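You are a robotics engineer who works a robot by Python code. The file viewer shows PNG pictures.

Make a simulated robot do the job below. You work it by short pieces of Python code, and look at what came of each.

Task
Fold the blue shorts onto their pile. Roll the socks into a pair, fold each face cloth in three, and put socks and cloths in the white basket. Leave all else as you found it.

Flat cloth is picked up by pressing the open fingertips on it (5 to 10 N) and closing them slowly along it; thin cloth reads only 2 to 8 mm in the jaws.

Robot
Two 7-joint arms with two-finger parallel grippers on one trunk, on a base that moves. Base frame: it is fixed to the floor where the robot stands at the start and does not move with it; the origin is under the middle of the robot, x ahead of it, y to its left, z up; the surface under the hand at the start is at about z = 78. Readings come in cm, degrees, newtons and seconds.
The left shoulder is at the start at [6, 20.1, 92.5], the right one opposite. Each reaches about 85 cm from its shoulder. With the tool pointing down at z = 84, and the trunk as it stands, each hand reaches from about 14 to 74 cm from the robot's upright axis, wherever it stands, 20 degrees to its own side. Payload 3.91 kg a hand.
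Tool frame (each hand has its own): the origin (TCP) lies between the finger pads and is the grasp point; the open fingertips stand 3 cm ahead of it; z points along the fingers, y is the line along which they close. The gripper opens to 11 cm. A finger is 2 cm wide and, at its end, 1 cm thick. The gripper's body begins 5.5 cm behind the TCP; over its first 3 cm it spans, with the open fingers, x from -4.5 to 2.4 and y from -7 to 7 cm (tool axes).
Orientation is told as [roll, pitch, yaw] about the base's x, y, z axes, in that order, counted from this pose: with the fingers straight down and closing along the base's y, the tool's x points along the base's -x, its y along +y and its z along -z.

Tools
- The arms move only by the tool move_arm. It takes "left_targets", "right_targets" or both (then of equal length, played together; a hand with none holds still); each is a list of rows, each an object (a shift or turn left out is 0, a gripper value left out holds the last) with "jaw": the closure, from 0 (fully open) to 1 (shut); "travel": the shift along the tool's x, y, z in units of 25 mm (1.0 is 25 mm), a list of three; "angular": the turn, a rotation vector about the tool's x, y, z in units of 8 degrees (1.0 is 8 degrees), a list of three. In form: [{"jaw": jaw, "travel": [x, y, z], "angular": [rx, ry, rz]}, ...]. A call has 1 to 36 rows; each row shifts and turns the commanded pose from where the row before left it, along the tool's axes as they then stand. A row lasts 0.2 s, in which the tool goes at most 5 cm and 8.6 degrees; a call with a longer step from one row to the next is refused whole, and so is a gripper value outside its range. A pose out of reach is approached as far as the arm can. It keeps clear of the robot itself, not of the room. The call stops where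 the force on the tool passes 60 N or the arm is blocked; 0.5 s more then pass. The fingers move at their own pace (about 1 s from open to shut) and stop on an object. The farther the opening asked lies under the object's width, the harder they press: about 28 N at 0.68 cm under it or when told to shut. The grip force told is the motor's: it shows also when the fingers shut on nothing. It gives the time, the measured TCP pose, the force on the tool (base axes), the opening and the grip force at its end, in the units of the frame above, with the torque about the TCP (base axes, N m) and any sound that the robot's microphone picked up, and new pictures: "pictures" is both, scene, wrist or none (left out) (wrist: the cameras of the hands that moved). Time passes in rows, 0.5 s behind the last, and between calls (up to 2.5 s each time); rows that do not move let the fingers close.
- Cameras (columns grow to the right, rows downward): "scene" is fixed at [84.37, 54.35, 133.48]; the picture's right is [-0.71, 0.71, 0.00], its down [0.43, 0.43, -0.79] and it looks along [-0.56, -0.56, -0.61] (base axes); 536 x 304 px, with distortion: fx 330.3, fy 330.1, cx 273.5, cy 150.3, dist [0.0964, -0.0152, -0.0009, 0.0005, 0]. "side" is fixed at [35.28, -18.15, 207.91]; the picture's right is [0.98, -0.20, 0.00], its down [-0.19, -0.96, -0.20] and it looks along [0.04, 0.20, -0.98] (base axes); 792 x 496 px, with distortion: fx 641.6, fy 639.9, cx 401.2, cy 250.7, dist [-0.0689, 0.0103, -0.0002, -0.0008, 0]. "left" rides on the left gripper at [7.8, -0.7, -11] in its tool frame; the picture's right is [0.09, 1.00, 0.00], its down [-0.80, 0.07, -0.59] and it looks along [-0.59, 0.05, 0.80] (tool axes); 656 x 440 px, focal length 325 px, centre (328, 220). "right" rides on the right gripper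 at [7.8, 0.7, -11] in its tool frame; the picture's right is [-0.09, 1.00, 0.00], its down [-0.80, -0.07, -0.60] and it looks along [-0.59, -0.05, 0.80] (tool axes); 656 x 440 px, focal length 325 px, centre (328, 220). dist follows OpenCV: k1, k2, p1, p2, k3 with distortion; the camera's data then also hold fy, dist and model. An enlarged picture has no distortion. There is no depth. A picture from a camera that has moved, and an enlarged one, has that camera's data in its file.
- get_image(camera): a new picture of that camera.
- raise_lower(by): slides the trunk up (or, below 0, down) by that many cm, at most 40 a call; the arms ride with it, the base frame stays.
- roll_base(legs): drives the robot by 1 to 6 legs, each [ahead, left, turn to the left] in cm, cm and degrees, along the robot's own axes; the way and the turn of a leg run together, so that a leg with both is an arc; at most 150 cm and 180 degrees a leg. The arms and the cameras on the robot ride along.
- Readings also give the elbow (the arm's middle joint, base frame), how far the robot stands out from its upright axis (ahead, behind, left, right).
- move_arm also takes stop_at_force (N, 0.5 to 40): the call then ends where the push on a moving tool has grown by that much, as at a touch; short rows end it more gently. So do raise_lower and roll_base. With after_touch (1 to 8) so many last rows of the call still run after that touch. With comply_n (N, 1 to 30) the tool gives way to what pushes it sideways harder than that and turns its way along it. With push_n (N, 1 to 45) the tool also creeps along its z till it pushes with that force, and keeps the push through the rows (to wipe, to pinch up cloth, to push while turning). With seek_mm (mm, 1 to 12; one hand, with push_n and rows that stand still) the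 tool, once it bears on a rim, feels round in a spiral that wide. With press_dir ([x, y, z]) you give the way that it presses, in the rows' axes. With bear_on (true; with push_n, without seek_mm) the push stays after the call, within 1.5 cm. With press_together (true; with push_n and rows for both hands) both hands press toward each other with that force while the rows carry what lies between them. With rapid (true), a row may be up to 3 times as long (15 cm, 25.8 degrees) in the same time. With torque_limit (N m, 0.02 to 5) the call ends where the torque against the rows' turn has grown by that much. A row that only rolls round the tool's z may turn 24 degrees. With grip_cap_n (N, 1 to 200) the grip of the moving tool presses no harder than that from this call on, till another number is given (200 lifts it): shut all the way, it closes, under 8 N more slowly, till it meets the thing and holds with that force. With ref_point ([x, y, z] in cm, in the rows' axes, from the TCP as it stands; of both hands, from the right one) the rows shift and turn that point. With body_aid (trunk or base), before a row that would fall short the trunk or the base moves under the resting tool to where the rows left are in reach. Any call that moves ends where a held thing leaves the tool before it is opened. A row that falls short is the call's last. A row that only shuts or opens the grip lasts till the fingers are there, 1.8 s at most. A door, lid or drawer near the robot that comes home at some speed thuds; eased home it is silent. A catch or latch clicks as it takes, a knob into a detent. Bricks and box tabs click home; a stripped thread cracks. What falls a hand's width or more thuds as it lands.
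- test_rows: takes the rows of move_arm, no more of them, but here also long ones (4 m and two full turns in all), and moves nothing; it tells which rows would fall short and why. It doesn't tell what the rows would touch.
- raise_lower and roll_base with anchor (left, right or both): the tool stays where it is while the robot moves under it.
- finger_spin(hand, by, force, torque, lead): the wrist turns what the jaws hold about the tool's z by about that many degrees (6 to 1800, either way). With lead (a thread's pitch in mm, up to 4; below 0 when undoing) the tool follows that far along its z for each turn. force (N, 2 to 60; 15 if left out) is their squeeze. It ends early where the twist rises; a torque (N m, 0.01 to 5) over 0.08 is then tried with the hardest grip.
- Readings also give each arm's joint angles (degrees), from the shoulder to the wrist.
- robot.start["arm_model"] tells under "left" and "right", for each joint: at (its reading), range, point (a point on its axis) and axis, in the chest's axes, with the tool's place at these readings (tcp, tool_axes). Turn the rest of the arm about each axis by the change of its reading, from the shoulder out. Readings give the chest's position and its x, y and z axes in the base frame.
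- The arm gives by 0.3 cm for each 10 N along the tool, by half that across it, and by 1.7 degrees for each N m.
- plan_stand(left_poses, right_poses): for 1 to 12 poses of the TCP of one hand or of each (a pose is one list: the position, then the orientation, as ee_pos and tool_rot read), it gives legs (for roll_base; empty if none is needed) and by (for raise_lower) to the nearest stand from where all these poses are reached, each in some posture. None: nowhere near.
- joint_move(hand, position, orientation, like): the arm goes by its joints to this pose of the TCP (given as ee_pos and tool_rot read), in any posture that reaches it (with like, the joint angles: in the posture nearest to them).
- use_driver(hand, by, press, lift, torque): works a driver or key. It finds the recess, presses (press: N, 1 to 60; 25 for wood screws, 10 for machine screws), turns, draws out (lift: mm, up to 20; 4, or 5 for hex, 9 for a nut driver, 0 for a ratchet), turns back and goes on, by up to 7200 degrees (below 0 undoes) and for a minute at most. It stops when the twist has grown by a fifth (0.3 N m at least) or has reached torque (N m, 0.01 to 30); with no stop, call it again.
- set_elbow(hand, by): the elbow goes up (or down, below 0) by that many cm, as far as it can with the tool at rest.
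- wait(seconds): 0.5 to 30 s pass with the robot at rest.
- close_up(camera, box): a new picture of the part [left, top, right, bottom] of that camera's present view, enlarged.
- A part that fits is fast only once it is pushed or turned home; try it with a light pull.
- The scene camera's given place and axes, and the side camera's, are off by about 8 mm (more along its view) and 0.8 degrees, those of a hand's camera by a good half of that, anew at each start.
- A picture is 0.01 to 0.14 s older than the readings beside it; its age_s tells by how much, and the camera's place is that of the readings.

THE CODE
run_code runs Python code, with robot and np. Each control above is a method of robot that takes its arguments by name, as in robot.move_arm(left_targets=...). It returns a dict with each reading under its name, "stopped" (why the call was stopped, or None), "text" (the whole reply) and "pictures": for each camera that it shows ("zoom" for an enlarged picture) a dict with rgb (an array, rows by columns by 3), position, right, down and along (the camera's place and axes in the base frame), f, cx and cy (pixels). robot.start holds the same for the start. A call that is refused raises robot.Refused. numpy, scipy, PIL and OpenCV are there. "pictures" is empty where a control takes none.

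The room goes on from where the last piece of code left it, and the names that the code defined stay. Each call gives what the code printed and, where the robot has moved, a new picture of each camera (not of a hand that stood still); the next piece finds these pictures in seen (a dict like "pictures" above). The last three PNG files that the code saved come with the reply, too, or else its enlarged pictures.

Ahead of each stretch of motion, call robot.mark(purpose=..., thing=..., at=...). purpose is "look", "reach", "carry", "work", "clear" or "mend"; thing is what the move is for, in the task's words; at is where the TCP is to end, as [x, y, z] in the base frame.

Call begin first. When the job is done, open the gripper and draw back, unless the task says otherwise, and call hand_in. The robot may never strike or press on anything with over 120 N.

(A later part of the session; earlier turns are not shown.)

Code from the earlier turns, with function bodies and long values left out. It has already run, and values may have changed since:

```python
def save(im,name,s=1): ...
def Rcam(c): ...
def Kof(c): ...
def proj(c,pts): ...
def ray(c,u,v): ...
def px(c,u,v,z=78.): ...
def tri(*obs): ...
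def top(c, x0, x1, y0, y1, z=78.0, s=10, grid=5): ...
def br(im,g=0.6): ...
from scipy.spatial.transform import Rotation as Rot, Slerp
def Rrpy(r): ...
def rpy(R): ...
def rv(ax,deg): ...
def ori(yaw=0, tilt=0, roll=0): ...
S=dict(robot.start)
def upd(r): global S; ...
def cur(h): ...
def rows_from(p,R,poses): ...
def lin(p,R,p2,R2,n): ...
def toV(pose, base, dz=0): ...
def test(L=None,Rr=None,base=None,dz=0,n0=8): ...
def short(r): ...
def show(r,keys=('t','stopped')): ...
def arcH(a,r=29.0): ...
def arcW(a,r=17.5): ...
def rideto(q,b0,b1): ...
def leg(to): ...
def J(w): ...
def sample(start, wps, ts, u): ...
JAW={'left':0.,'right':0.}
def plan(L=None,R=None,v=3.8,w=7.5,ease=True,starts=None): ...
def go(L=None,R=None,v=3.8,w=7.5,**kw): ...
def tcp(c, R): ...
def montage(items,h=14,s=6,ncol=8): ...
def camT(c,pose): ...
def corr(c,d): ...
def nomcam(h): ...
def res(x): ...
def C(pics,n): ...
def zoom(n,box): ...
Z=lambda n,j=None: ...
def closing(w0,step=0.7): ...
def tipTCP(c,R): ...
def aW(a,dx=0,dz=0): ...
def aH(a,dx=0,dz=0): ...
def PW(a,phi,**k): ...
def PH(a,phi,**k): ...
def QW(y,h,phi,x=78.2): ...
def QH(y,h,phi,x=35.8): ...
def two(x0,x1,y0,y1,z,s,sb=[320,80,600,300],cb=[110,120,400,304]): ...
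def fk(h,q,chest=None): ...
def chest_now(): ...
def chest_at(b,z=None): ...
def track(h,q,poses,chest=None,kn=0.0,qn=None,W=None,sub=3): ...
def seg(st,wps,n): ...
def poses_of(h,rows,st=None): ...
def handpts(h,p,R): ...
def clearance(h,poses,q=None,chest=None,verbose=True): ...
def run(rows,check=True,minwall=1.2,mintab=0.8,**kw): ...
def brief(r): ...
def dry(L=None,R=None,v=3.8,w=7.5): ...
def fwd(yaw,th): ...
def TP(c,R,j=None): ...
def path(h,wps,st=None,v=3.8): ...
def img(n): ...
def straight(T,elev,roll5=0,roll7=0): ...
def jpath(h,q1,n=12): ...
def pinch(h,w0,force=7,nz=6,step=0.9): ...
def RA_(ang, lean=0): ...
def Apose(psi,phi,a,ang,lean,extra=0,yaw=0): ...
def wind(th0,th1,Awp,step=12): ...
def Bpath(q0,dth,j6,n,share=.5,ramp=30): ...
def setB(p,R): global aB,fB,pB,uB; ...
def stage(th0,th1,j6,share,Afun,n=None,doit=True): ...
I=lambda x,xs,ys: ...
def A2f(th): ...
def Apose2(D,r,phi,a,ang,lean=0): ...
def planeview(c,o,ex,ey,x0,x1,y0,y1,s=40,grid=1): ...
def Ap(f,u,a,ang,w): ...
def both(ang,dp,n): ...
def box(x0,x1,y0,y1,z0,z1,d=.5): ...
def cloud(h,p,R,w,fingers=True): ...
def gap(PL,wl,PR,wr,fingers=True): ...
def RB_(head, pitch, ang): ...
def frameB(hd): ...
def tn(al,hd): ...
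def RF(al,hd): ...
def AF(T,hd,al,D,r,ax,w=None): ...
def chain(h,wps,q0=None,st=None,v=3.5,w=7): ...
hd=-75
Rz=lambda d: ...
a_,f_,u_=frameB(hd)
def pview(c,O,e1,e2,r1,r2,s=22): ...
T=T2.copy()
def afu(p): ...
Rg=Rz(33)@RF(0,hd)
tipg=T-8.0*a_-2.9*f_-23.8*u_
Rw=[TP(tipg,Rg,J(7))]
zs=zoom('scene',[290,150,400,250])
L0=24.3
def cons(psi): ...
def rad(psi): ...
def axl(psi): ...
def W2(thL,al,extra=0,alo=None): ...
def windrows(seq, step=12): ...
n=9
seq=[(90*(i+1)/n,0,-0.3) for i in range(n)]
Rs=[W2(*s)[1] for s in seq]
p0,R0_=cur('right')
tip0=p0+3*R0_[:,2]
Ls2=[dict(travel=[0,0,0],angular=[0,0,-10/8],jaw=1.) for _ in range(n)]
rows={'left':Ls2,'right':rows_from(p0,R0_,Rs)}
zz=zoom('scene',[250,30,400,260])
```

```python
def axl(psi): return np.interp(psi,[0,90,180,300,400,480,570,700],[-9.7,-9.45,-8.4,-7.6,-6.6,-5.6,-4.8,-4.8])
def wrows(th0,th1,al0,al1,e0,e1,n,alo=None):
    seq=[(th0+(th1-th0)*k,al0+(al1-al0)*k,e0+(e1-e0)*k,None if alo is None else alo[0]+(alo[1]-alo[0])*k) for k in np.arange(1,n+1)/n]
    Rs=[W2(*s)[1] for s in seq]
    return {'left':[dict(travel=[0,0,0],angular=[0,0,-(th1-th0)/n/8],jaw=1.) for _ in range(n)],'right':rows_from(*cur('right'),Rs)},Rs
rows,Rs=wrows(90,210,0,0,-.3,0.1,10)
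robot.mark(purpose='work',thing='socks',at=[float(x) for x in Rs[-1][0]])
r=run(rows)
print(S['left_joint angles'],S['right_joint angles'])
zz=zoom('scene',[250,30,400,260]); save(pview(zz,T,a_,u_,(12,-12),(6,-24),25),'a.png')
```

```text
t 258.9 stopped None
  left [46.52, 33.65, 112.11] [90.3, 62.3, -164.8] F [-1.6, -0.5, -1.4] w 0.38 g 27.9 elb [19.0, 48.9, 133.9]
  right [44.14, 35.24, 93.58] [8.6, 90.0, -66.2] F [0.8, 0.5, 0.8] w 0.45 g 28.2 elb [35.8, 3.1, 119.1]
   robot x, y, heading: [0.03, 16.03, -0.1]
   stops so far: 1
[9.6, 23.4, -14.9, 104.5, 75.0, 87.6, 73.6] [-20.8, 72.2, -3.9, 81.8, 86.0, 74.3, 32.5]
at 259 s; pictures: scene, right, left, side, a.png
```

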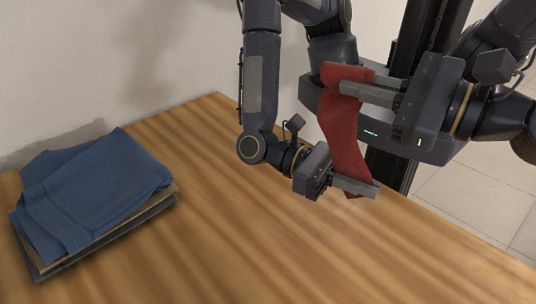

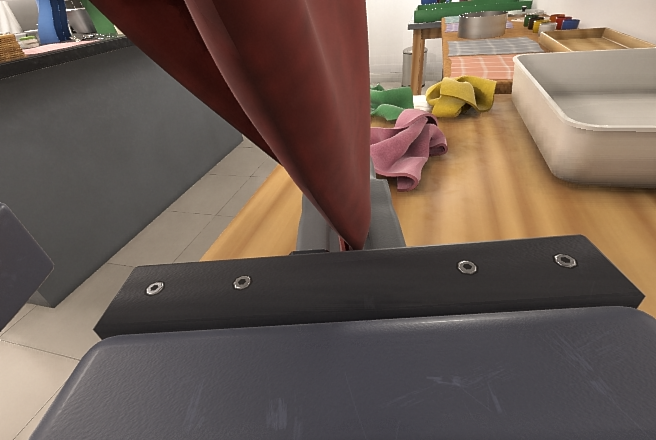

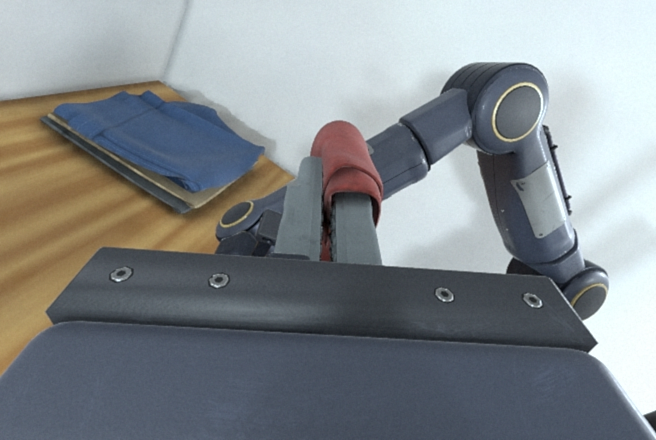

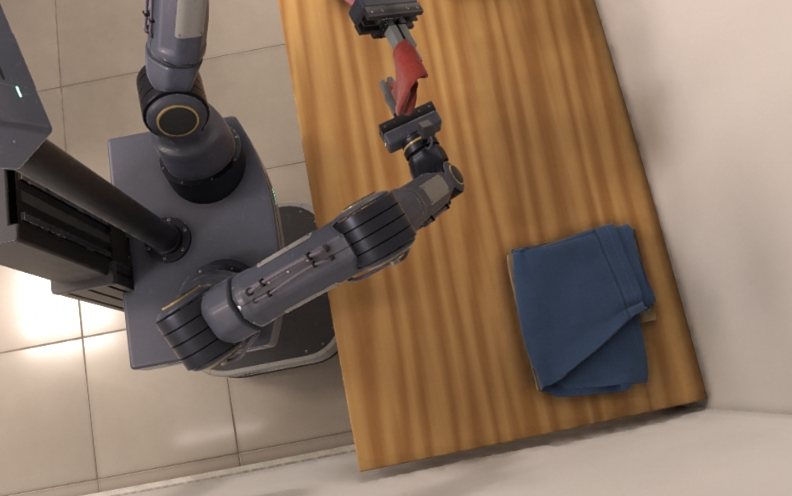

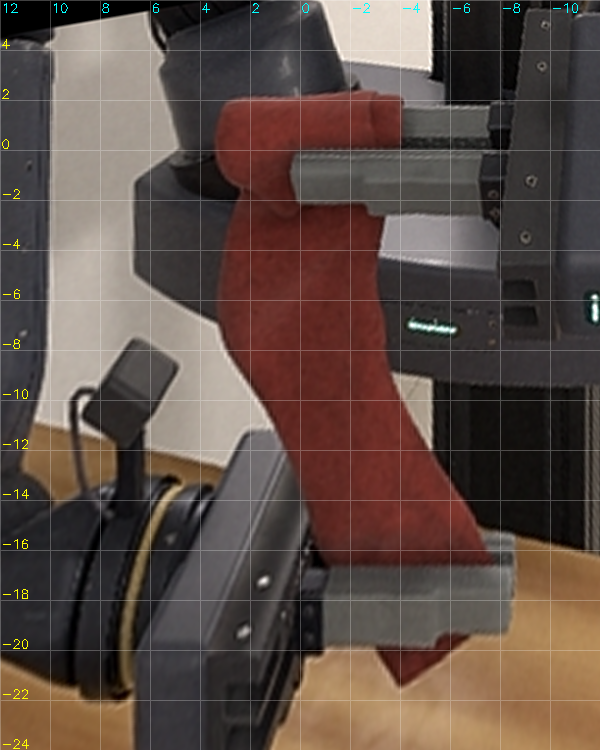

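```python
rows,Rs=wrows(210,300,0,90,0.1,0.4,12)
Lp=poses_of('left',rows['left']); print([round(gap(a,.5,b,.5),1) for a,b in zip(Lp,Rs)])
print(robot.test_rows(left_targets=rows['left'],right_targets=rows['right'])['text'])
robot.mark(purpose='work',thing='socks',at=[float(x) for x in Rs[-1][0]])
assert min(gap(a,.5,b,.5) for a,b in zip(Lp,Rs))>1.5
r=run(rows)
print(S['left_joint angles'],S['right_joint angles'])
zz=zoom('scene',[270,40,400,180]); save(br(zz,.8),'a.png',1.6)
save(br(zoom('side',[370,20,490,130]),.7),'c.png',1.0)
```

```text
[7.4, 7.0, 6.7, 6.6, 6.1, 5.8, 5.6, 5.6, 5.6, 5.6, 5.7, 5.8]
every row is in reach
t 262.0 stopped None
  left [46.46, 33.63, 112.2] [89.7, -27.5, -165.2] F [-1.4, -0.4, -1.3] w 0.38 g 28.3 elb [19.2, 48.0, 134.1]
  right [57.33, 37.26, 110.03] [90.0, 0.0, 14.5] F [0.1, -0.2, 0.4] w 0.45 g 28.3 elb [35.5, 3.8, 119.2]
   robot x, y, heading: [0.03, 16.03, -0.1]
   stops so far: 1
[5.2, 23.6, -20.3, 104.5, 75.9, 89.2, 163.4] [-22.2, 72.5, -3.2, 42.3, 77.2, 78.2, -17.1]
at 263 s; pictures: scene, right, left, side, a.png, c.png
```

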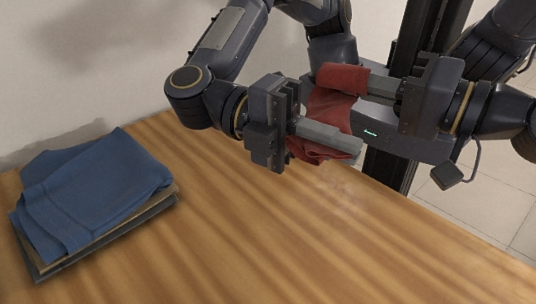

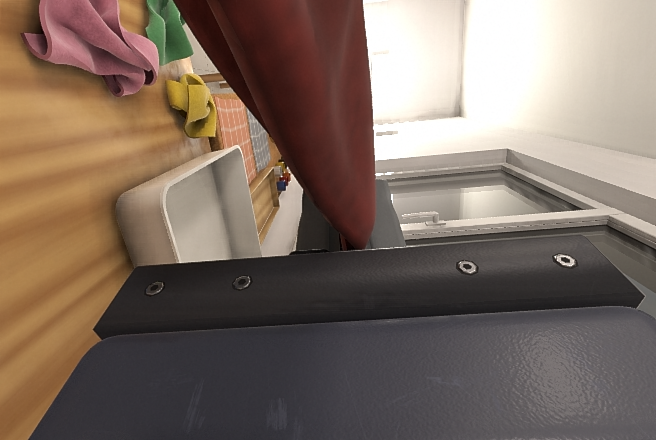

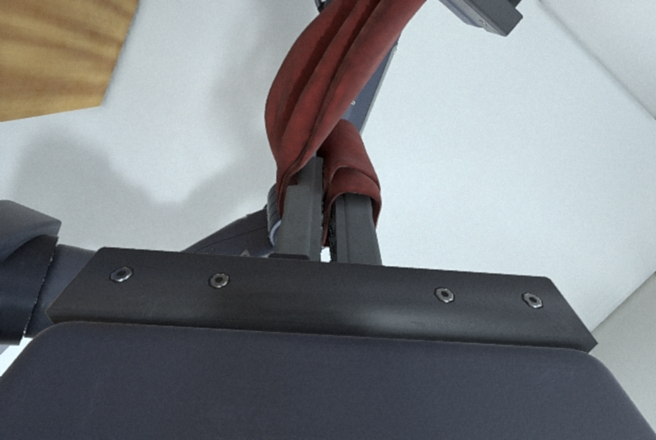

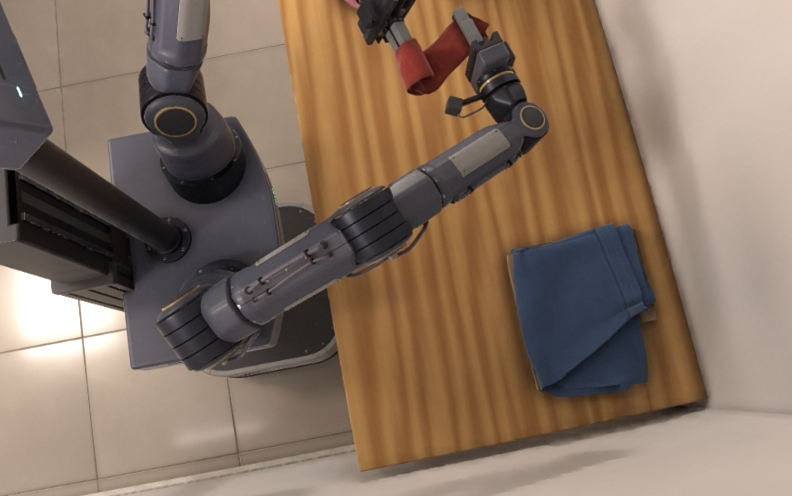

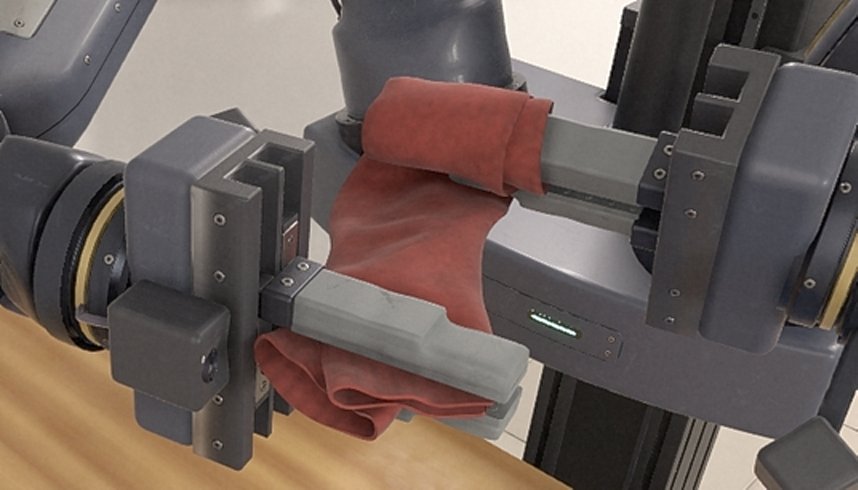

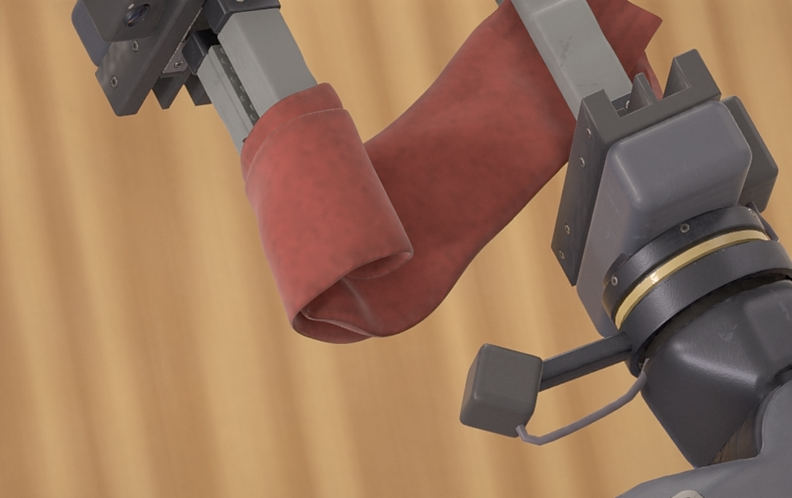

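```python
def axl(psi): return np.interp(psi,[0,90,180,300,390,480,540,700],[-9.7,-9.45,-8.4,-7.6,-6.7,-5.3,-4.5,-4.2])
rows,Rs=wrows(300,300,90,215,0.4,0.7,16)
PLn=cur('left'); print([round(gap(PLn,.5,b,.5),1) for b in Rs])
o=track('right',S['right_joint angles'],Rs); print(np.round(o[-1][0]),np.round(o[-1][1]))
rows={'right':rows['right']}
robot.mark(purpose='work',thing='socks',at=[float(x) for x in Rs[-1][0]])
r=run(rows)
print(S['left_joint angles'],S['right_joint angles'])
zz=zoom('scene',[270,20,400,150]); save(br(zz,.8),'a.png',1.6)
save(br(zoom('side',[360,10,480,120]),.7),'c.png',1.0)
```

```text
[6.0, 5.8, 4.9, 4.0, 3.3, 2.8, 2.8, 2.9, 3.0, 3.0, 3.1, 3.2, 3.4, 3.5, 3.6, 3.5]
[ -21.   44.    5.   81.   75.   71. -150.] [ 28.  -5. 131.]
t 267.2 stopped None
  left [46.45, 33.59, 112.22] [89.7, -27.4, -165.2] F [-2.0, -1.0, -0.9] w 0.38 g 28.0 elb [19.2, 48.0, 134.1]
  right [45.37, 32.01, 118.73] [-90.0, -55.0, -165.0] F [0.9, 0.9, -0.1] w 0.45 g 28.1 elb [27.2, -4.4, 131.5]
   robot x, y, heading: [0.03, 16.03, -0.1]
   stops so far: 1
[5.2, 23.7, -20.3, 104.4, 75.9, 89.2, 163.3] [-22.0, 43.3, 3.1, 81.0, 76.2, 71.4, -150.5]
at 268 s; pictures: scene, right, side, a.png, c.png
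```

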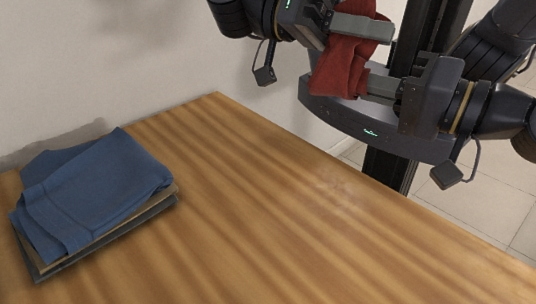

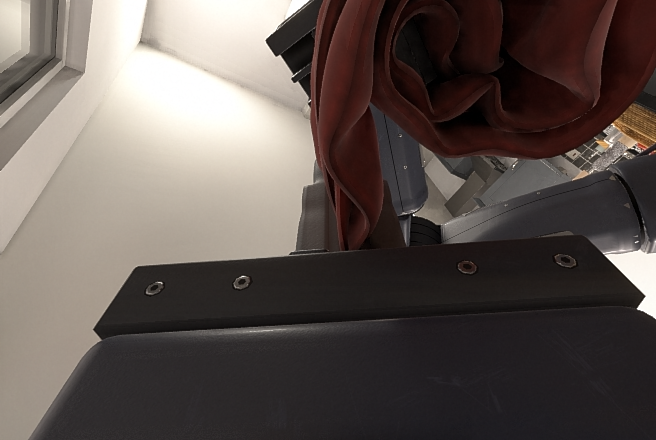

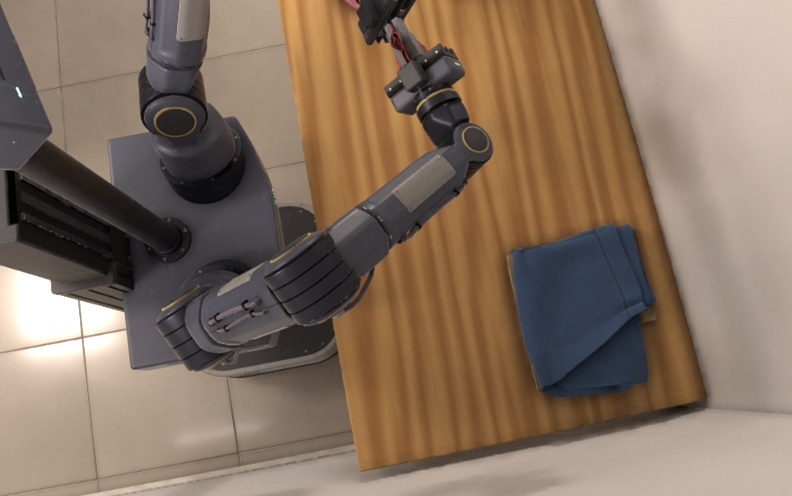

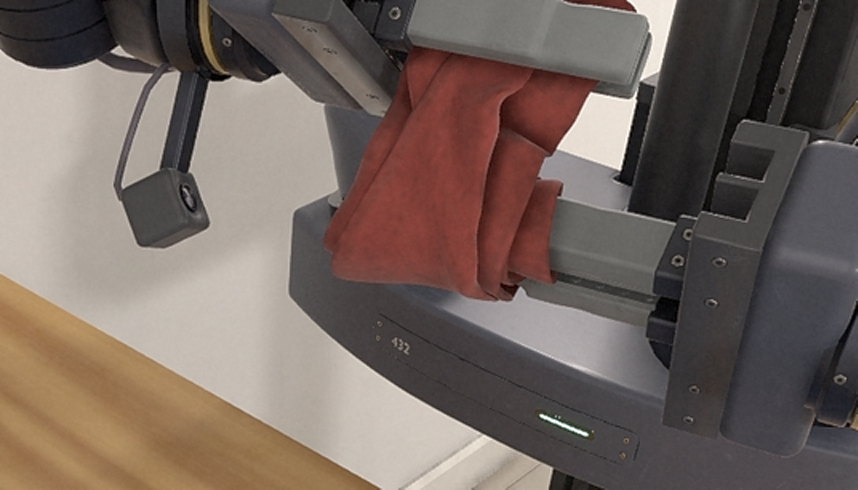

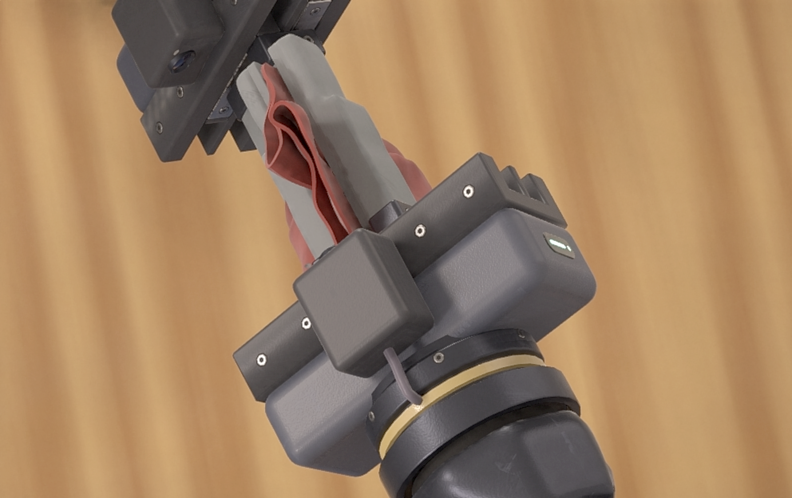

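```python
def FU(f,u,ax,alo,w): return TP(T+f*f_+u*u_+ax*a_,RF(alo,hd),1. if w==0 else J(w))
p0,_=cur('right'); print(afu(p0+3*_[:,2]))
Rw=[FU(-2.0,5.2,-4.3,223,0),FU(-3.4,3.5,-4.2,229,0),FU(-4.1,2.0,-4.2,231,0)]
print([round(gap(PLn,.5,b,.5),1) for b in Rw])
robot.mark(purpose='work',thing='socks',at=[float(x) for x in Rw[-1][0]])
r=go(R=Rw,v=1.3)
print(S['right_joint angles'])
zz=zoom('scene',[270,20,400,150]); save(br(zz,.8),'a.png',1.6)
save(br(zoom('side',[360,10,480,120]),.7),'c.png',1.0)
```

```text
[-4.8 -1.5  6.5]
[2.6, 2.5, 2.2]
t 270.4 stopped None
  left [46.41, 33.5, 112.11] [89.7, -27.7, -165.0] F [-4.2, -1.7, -1.3] w 0.38 g 28.4 elb [19.2, 47.9, 134.1]
  right [43.01, 30.84, 114.26] [-89.8, -38.6, -165.0] F [3.3, 1.2, 3.1] w 0.49 g 28.2 elb [29.7, -9.8, 128.5]
   robot x, y, heading: [0.03, 16.03, -0.1]
   stops so far: 1
[-6.0, 45.6, 24.0, 90.1, 66.2, 60.7, -172.6]
at 271 s; pictures: scene, right, side, a.png, c.png
```

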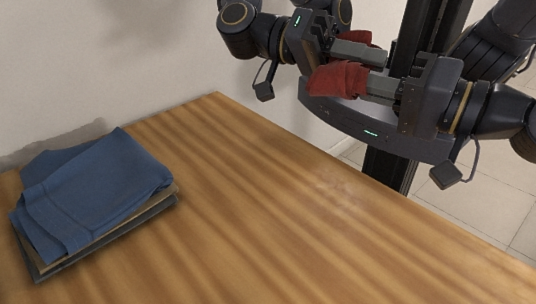

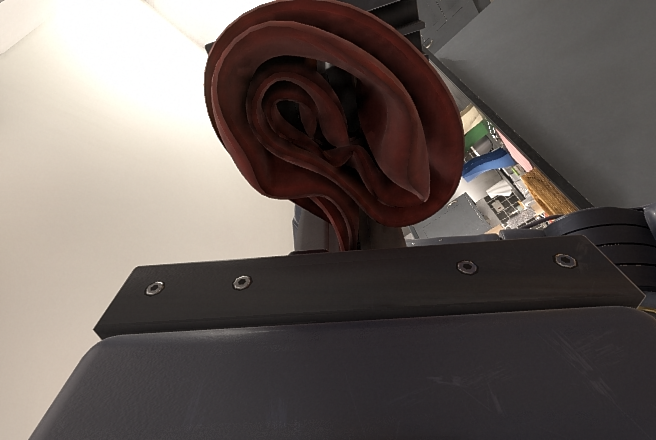

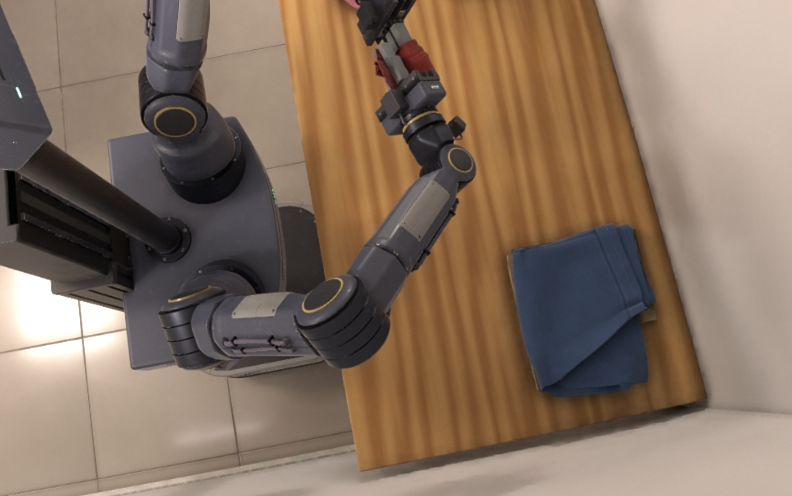

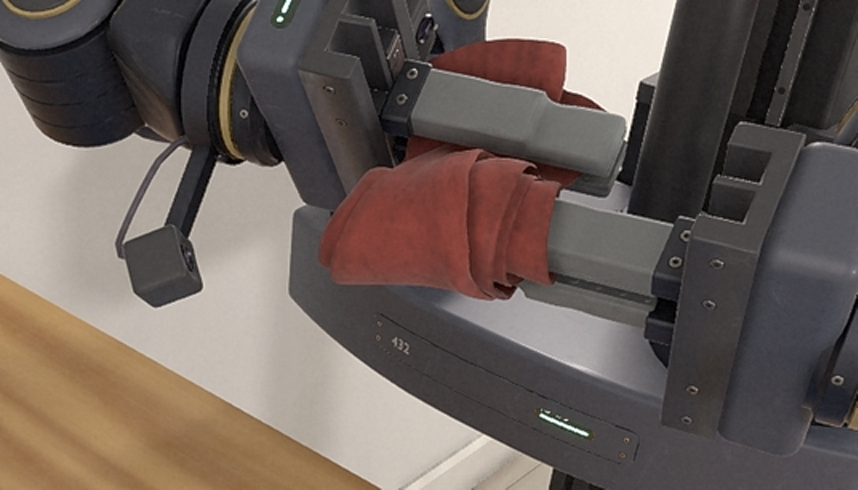

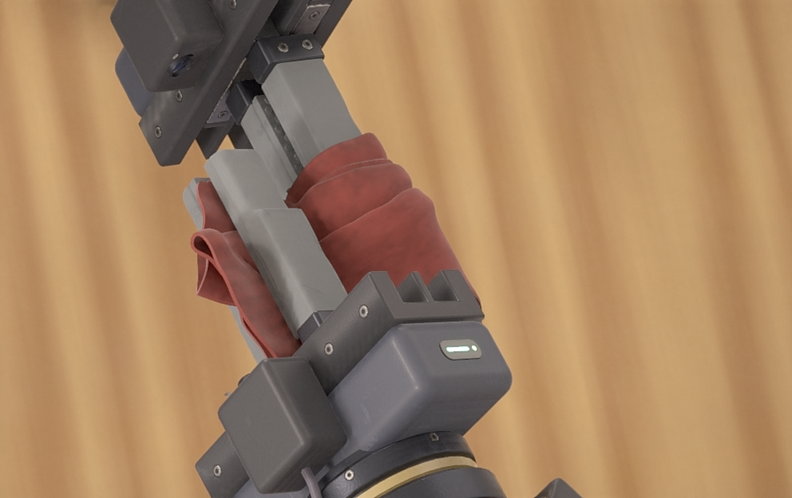

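```python
r=run({'right':Z(1,J(1.6))})
Rw=[FU(-5.0,0.5,-4.1,229,1.6),FU(-5.3,-1.5,-4.0,227,1.6),FU(-4.9,-3.7,-3.9,225,1.6)]
print([round(gap(PLn,.5,b,1.6),1) for b in Rw])
r=go(R=Rw,v=1.1)
save(br(img('right'),.6),'a.png',1.3)
save(br(zoom('side',[360,10,480,120]),.7),'c.png',1.0)
```

```text
t 271.2 stopped None
  left [46.48, 33.55, 112.21] [90.0, -27.7, -164.9] F [-1.7, -0.5, -1.3] w 0.38 g 28.5 elb [19.2, 48.0, 134.1]
  right [42.99, 30.76, 114.18] [-89.7, -38.6, -165.0] F [0.8, 0.4, 0.6] w 1.57 g 0.5 elb [29.7, -9.9, 128.5]
   robot x, y, heading: [0.03, 16.03, -0.1]
   stops so far: 1
[2.1, 1.4, 1.8]
t 273.0 stopped None
  left [46.45, 33.61, 112.19] [89.9, -27.8, -164.9] F [-1.5, -0.4, -1.2] w 0.38 g 28.2 elb [19.2, 48.0, 134.2]
  right [42.28, 30.36, 108.52] [-90.2, -45.2, -165.1] F [0.6, 0.1, 0.7] w 1.57 g 0.1 elb [32.6, -12.2, 124.2]
   robot x, y, heading: [0.03, 16.03, -0.1]
   stops so far: 1
at 273 s; pictures: scene, right, side, a.png, c.png
```

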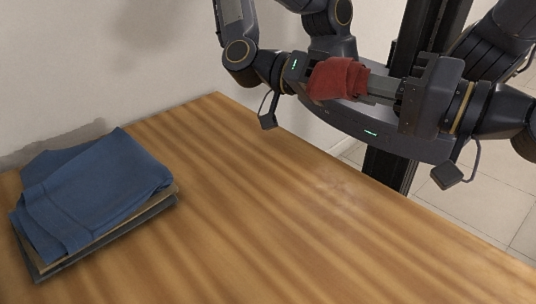

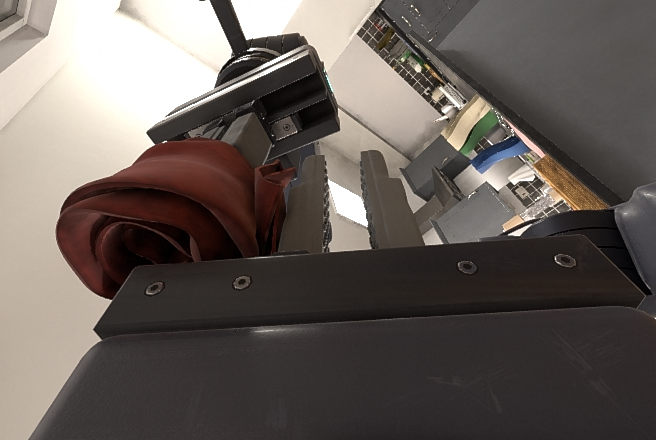

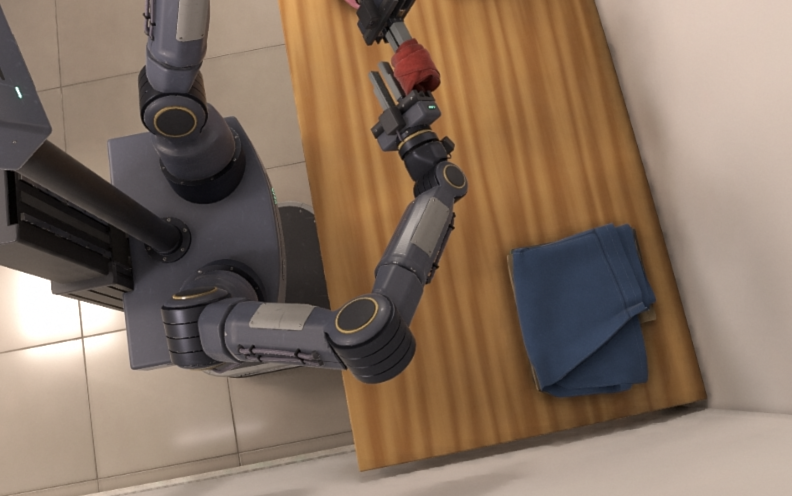

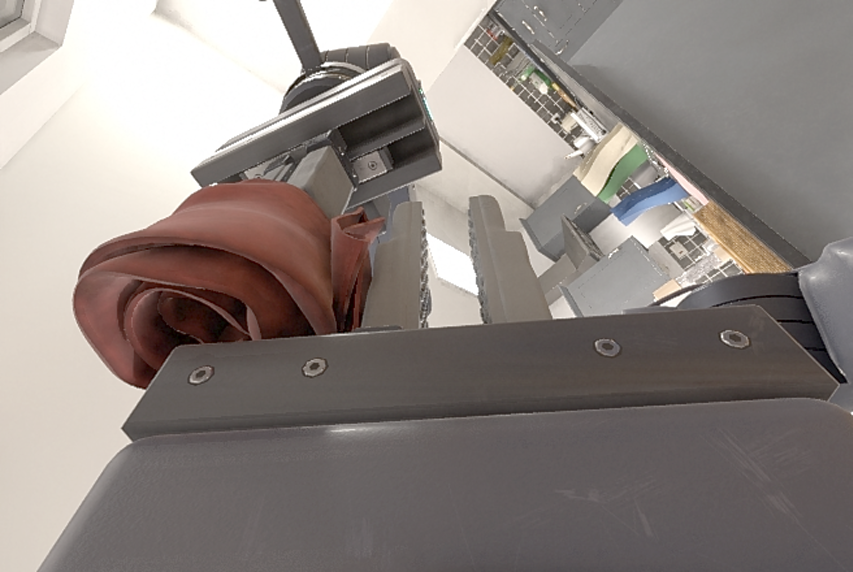

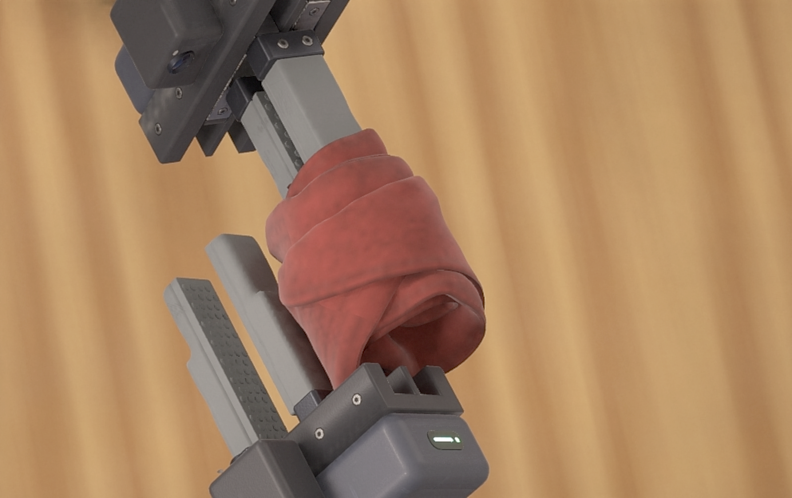

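```python
def rolld(P,w,h='right',r=3.6,a0=-4,a1=5):
    c=cloud(h,P[0],P[1],w)-T; A=c@a_; rr=np.hypot(c@f_,c@u_)
    return float(np.min(np.hypot(np.maximum(0,np.maximum(a0-A,A-a1)),np.maximum(0,rr-r))))
def FP(f,u,ax,R,w): return TP(T+f*f_+u*u_+ax*a_,R,J(w))
Ra=RF(225,hd); Rb=ori(105,0); sl=Slerp([0,1],Rot.from_matrix([Ra,Rb])); Rk=lambda k: sl(k).as_matrix()
Rw=[FP(-8,-2.5,-1.5,Rk(.12),2.0),FP(-7.5,3,1.5,Rk(.42),4),FP(-3.5,6,2.3,Rk(.78),7.5),FP(-0.1,4.5,1.5,Rb,9.2)]
rows=plan(R=Rw,v=3.0,w=7.5); ps=poses_of('right',rows['right']); ws=[11*(1-q['jaw']) for q in rows['right']]
print([round(rolld(p,w),1) for p,w in zip(ps,ws)]); print([round(gap(PLn,.5,p,w),1) for p,w in zip(ps,ws)])
dry(R=Rw,v=3.0)
```

```text
[0.2, 1.4, 1.9, 1.9, 1.9, 2.1, 2.2, 2.2, 2.5, 2.6, 2.7, 2.6, 2.5, 2.6, 2.8]
[2.5, 4.1, 4.2, 4.1, 4.5, 4.8, 4.8, 4.8, 5.0, 5.3, 5.4, 5.3, 5.2, 5.0, 5.0]
15 rows every row is in reach
  right wall 15.3 table 22.1 err 0.0 jointroom 1 q [-47.  60.  -6.  23. -10. 111. -64.] elb [ 25.7  10.1 128.9]
at 273 s; pictures: scene, side
```

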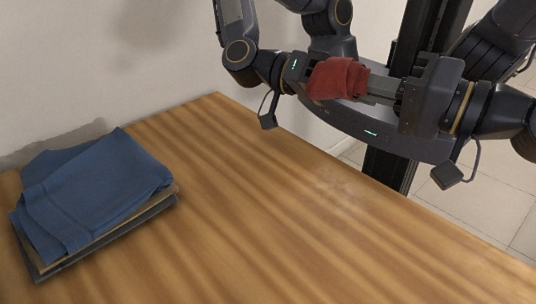

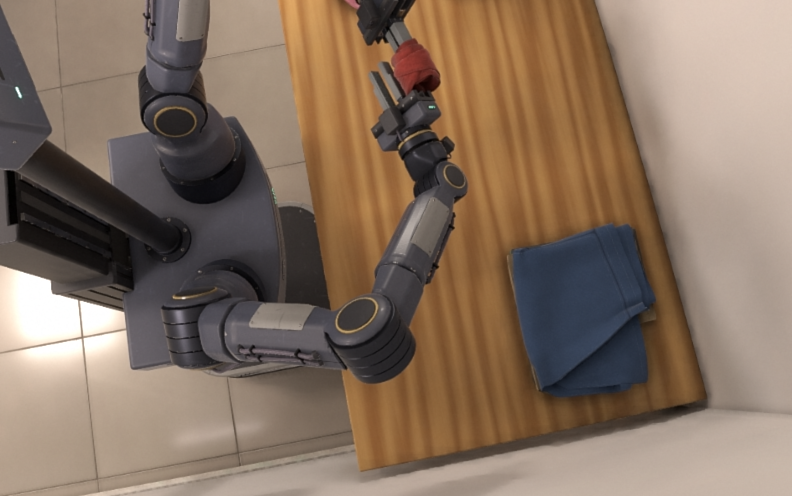

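```python
dzs=[-1.5,-6,-11.5,-15]
Rw2=[(q[0]+np.array([0,0,d]),q[1],q[2]) for q,d in zip(Rw,dzs)]
Lw=[(PLn[0]+np.array([0,0,d]),PLn[1],1.) for d in dzs]
rows=plan(Lw,Rw2,v=3.0,w=7.5)
dry(Lw,Rw2,v=3.0)
robot.mark(purpose='work',thing='socks',at=[float(x) for x in Rw2[-1][0]])
r=run(rows)
T=T+np.array([0,0,-15.]); PLn=cur('left'); print(afu(PLn[0]+3*PLn[1][:,2]))
zz=zoom('scene',[260,70,400,220]); save(br(zz,.8),'a.png',1.6)
save(br(img('right'),.7),'b.png',1.3)
```

```text
15 rows every row is in reach
  left wall 72.5 table 11.9 err 0.0 jointroom 9 q [ 14.  46. -20. 103.  77.  91. 141.] elb [ 29.2  49.6 125.8]
  right wall 15.3 table 21.7 err 0.0 jointroom 1 q [-48.  56. -13.  58.  -4.  80. -64.] elb [ 24.4   9.1 130.5]
t 277.0 stopped None
  left [46.48, 33.63, 97.22] [89.6, -27.3, -165.3] F [-1.7, -0.7, -1.4] w 0.38 g 27.6 elb [29.0, 49.5, 126.0]
  right [47.53, 29.33, 104.64] [0.1, 0.4, 105.3] F [0.0, -0.2, 0.3] w 9.28 g 0.1 elb [24.4, 8.7, 130.5]
   robot x, y, heading: [0.03, 16.03, -0.1]
   stops so far: 1
[-0. -0.  0.]
at 277 s; pictures: scene, right, left, side, a.png, b.png
```

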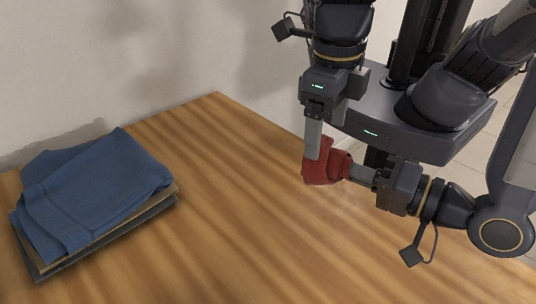

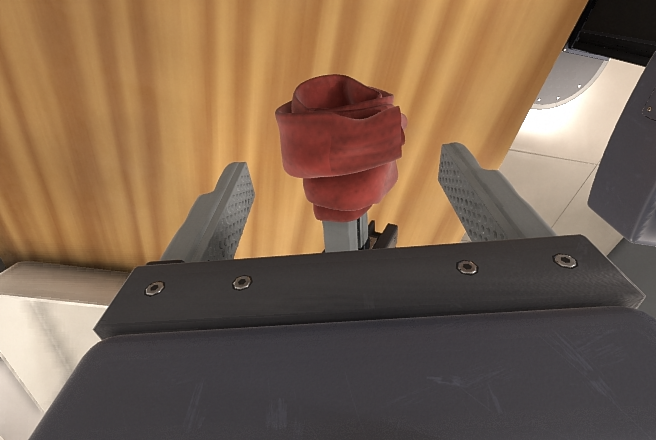

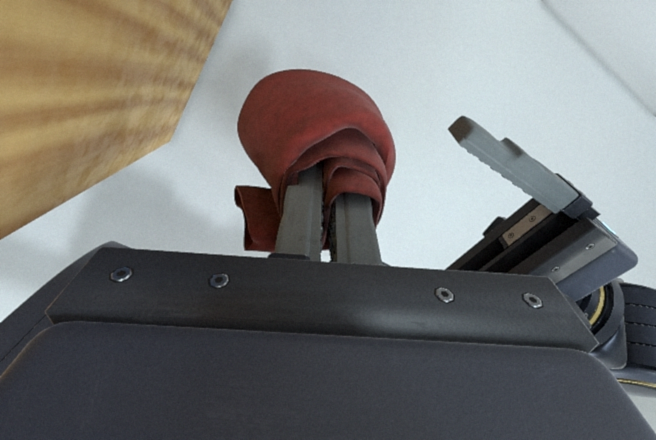

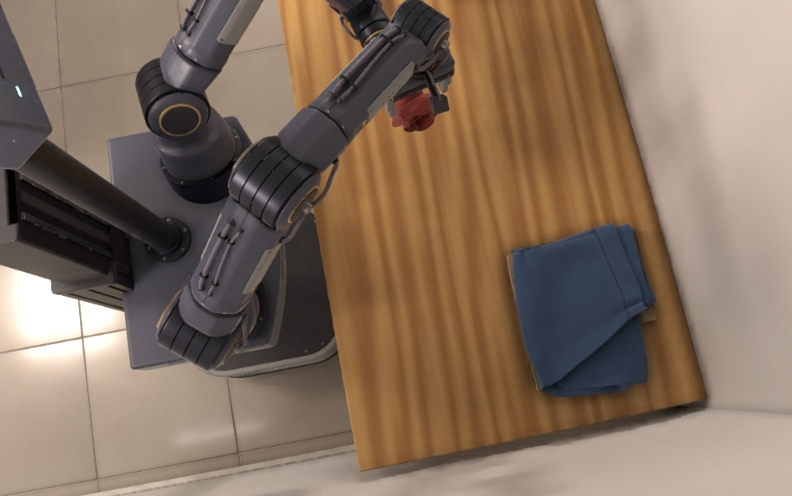

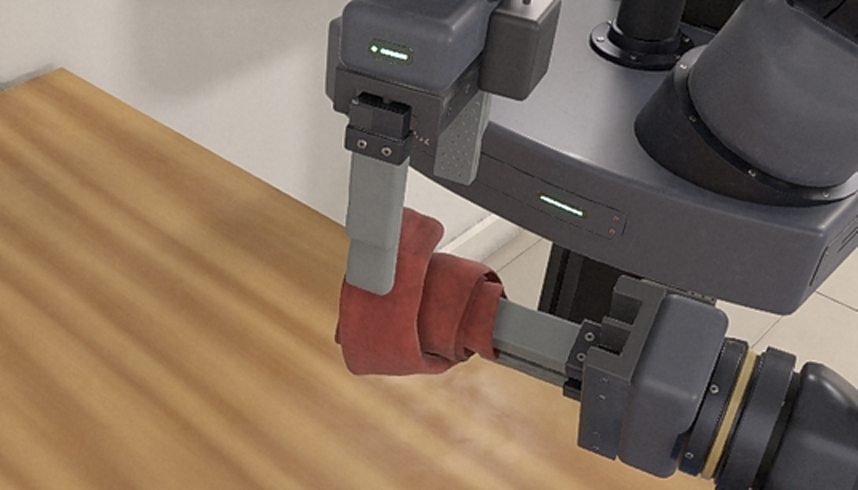

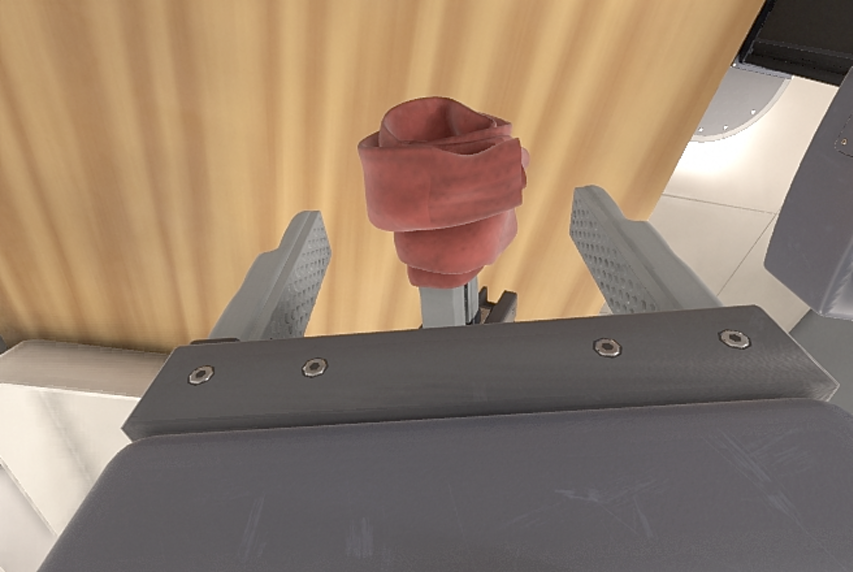

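```python
zr=zoom('right',[250,50,440,240])
save(pview(zr,T+np.array([0,0,2.5]),f_,a_,(7,-7),(8,-7),45),'a.png')
save(br(zoom('left',[190,50,440,270]),.6),'b.png',1.2)
save(br(zoom('side',[380,80,450,140]),.6),'c.png',1.0)
```

```text
at 277 s; pictures: a.png, b.png, c.png
```

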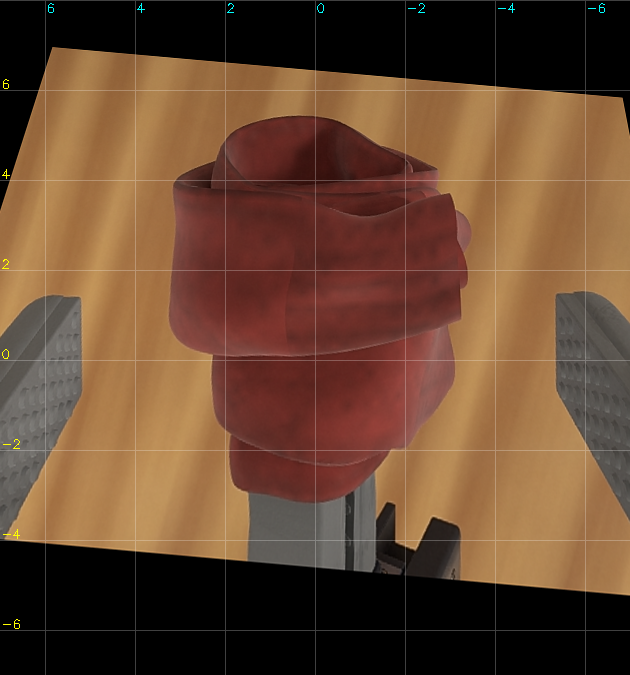

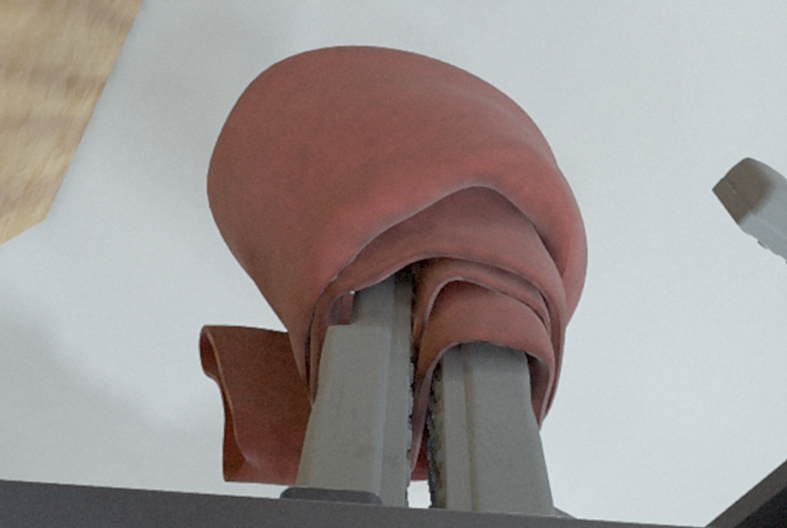

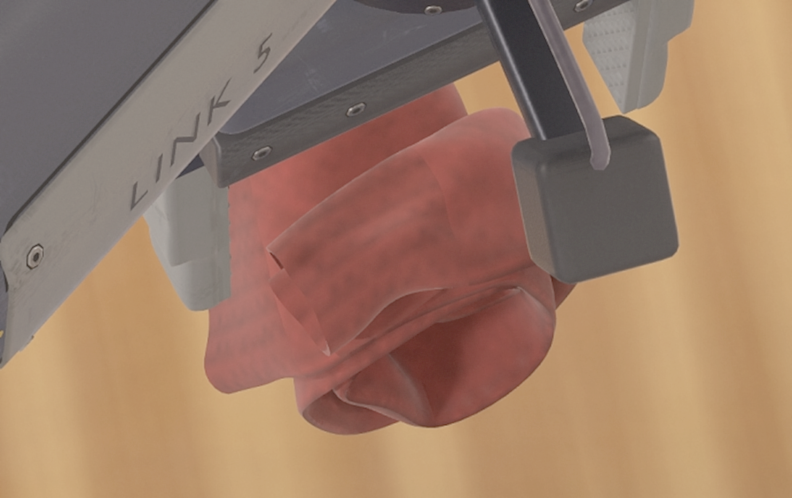

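```python
n=7
Rw=[FP(-0.1,4.3,1.5,Rb,10.2),FP(-0.1,-2.6,1.5,Rb,10.2)]
ps=sample((*cur('right'),JAW['right']),Rw,np.array([0,3,8.]),np.arange(1,9.))
rows={'right':rows_from(*cur('right'),ps),'left':[dict(travel=[0,0,0],angular=[0,0,10/8],jaw=1.) for _ in range(5)]+Z(3,1.)}
print([round(gap(a,.5,b,10.2),1) for a,b in zip(poses_of('left',rows['left']),ps)])
robot.mark(purpose='work',thing='socks',at=[float(x) for x in Rw[-1][0]])
r=run(rows)
save(br(zoom('right',[200,80,500,280]),.7),'a.png',1.3)
zz=zoom('scene',[280,110,380,210]); save(br(zz,.8),'b.png',1.6)
```

```text
[5.1, 5.1, 5.1, 4.9, 4.3, 3.8, 3.7, 3.7]
t 279.1 stopped None
  left [46.51, 33.61, 97.19] [89.6, 22.5, -165.4] F [-1.6, -0.4, -1.3] w 0.38 g 28.3 elb [28.4, 50.7, 125.9]
  right [47.62, 29.23, 97.62] [0.1, -0.2, 104.8] F [-0.2, -0.3, 0.2] w 10.18 g 0.1 elb [25.5, 9.6, 129.2]
   robot x, y, heading: [0.03, 16.03, -0.1]
   stops so far: 1
at 279 s; pictures: scene, right, left, side, a.png, b.png
```

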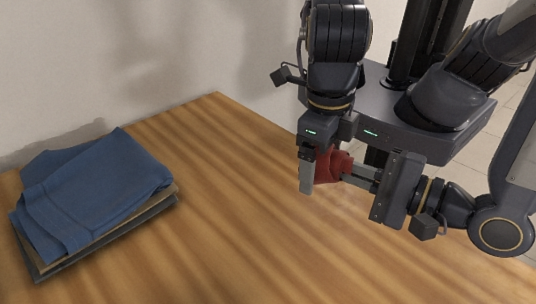

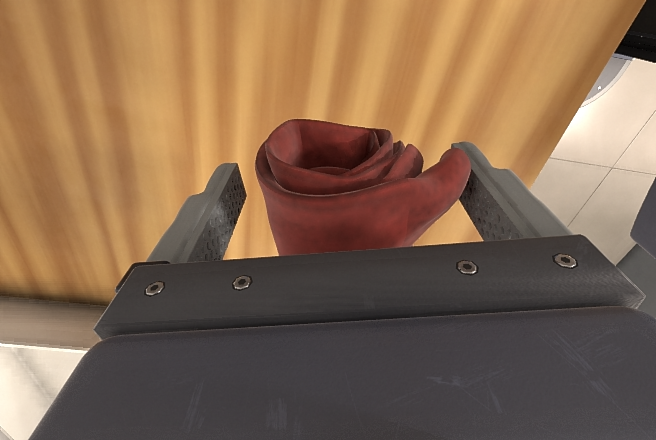

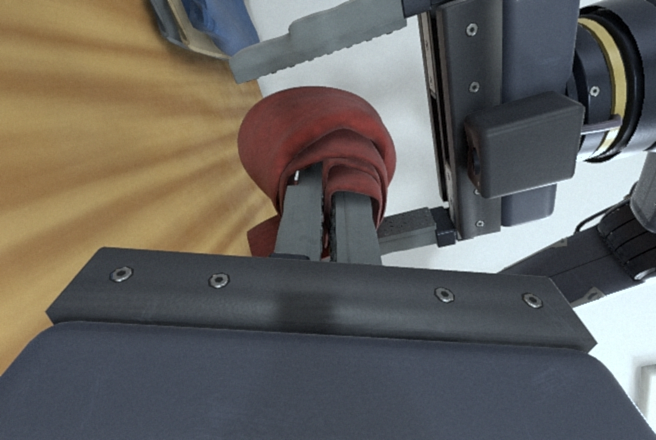

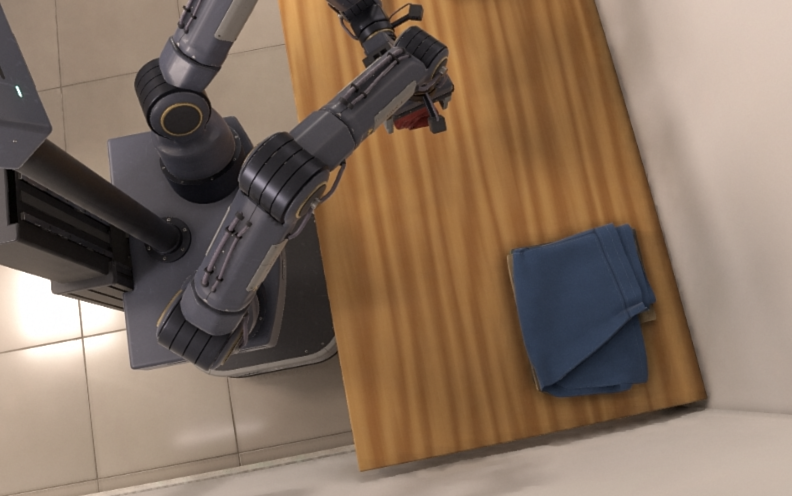

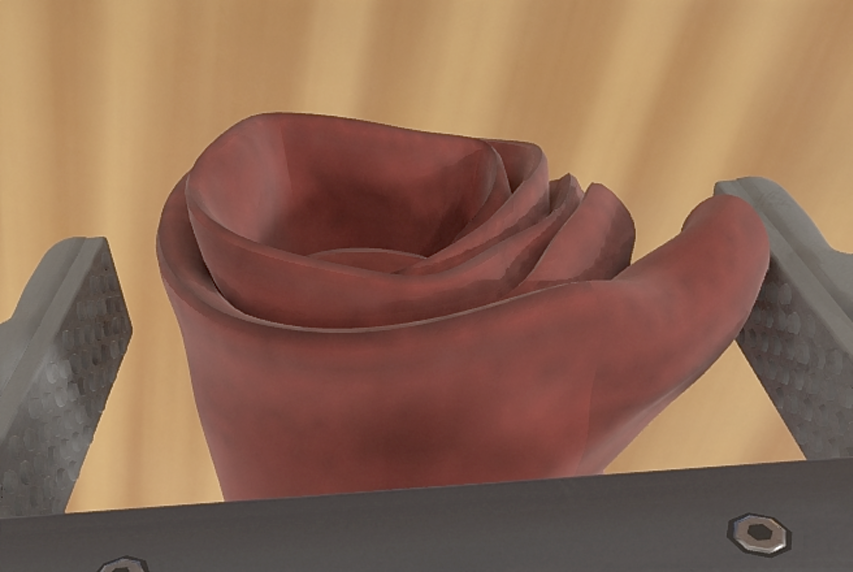

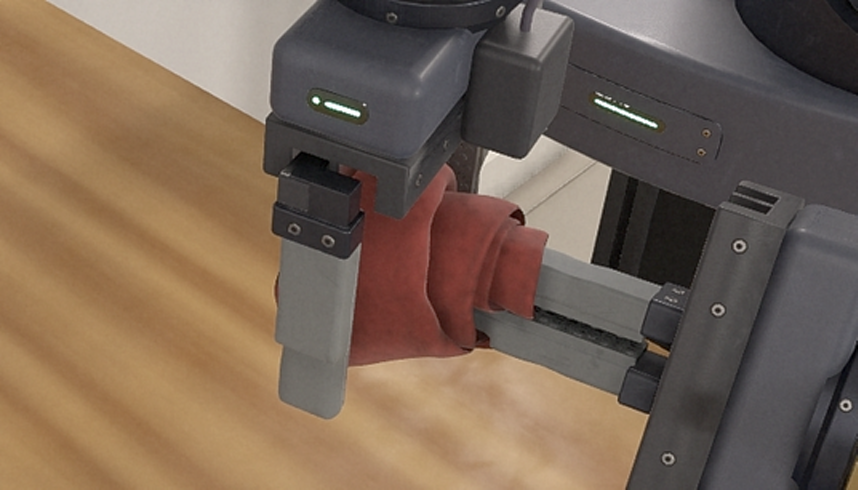

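```python
rows=[dict(travel=[0,0,0.2/2.5],angular=[0,0,0],jaw=J(w)) for w in (9.2,8.2,7.2)]+[dict(travel=[0,0,0],angular=[0,0,0],jaw=J(w)) for w in (6.2,5.2,4.2,3.2)]+Z(3,1.0)
r=run({'right':rows})
save(br(zoom('right',[200,80,500,280]),.7),'a.png',1.3)
zz=zoom('scene',[280,110,380,210]); save(br(zz,.8),'b.png',1.6)
```

```text
t 283.0 stopped None
  left [46.37, 33.75, 97.2] [89.7, 22.6, -165.9] F [-7.1, 2.8, -1.3] w 0.38 g 27.8 elb [28.4, 50.7, 125.9]
  right [47.81, 28.99, 97.03] [0.2, -0.1, 104.7] F [5.1, -3.7, -0.2] w 1.71 g 27.4 elb [25.8, 9.6, 128.9]
   robot x, y, heading: [0.03, 16.03, -0.1]
   stops so far: 1
at 284 s; pictures: scene, right, side, a.png, b.png
```

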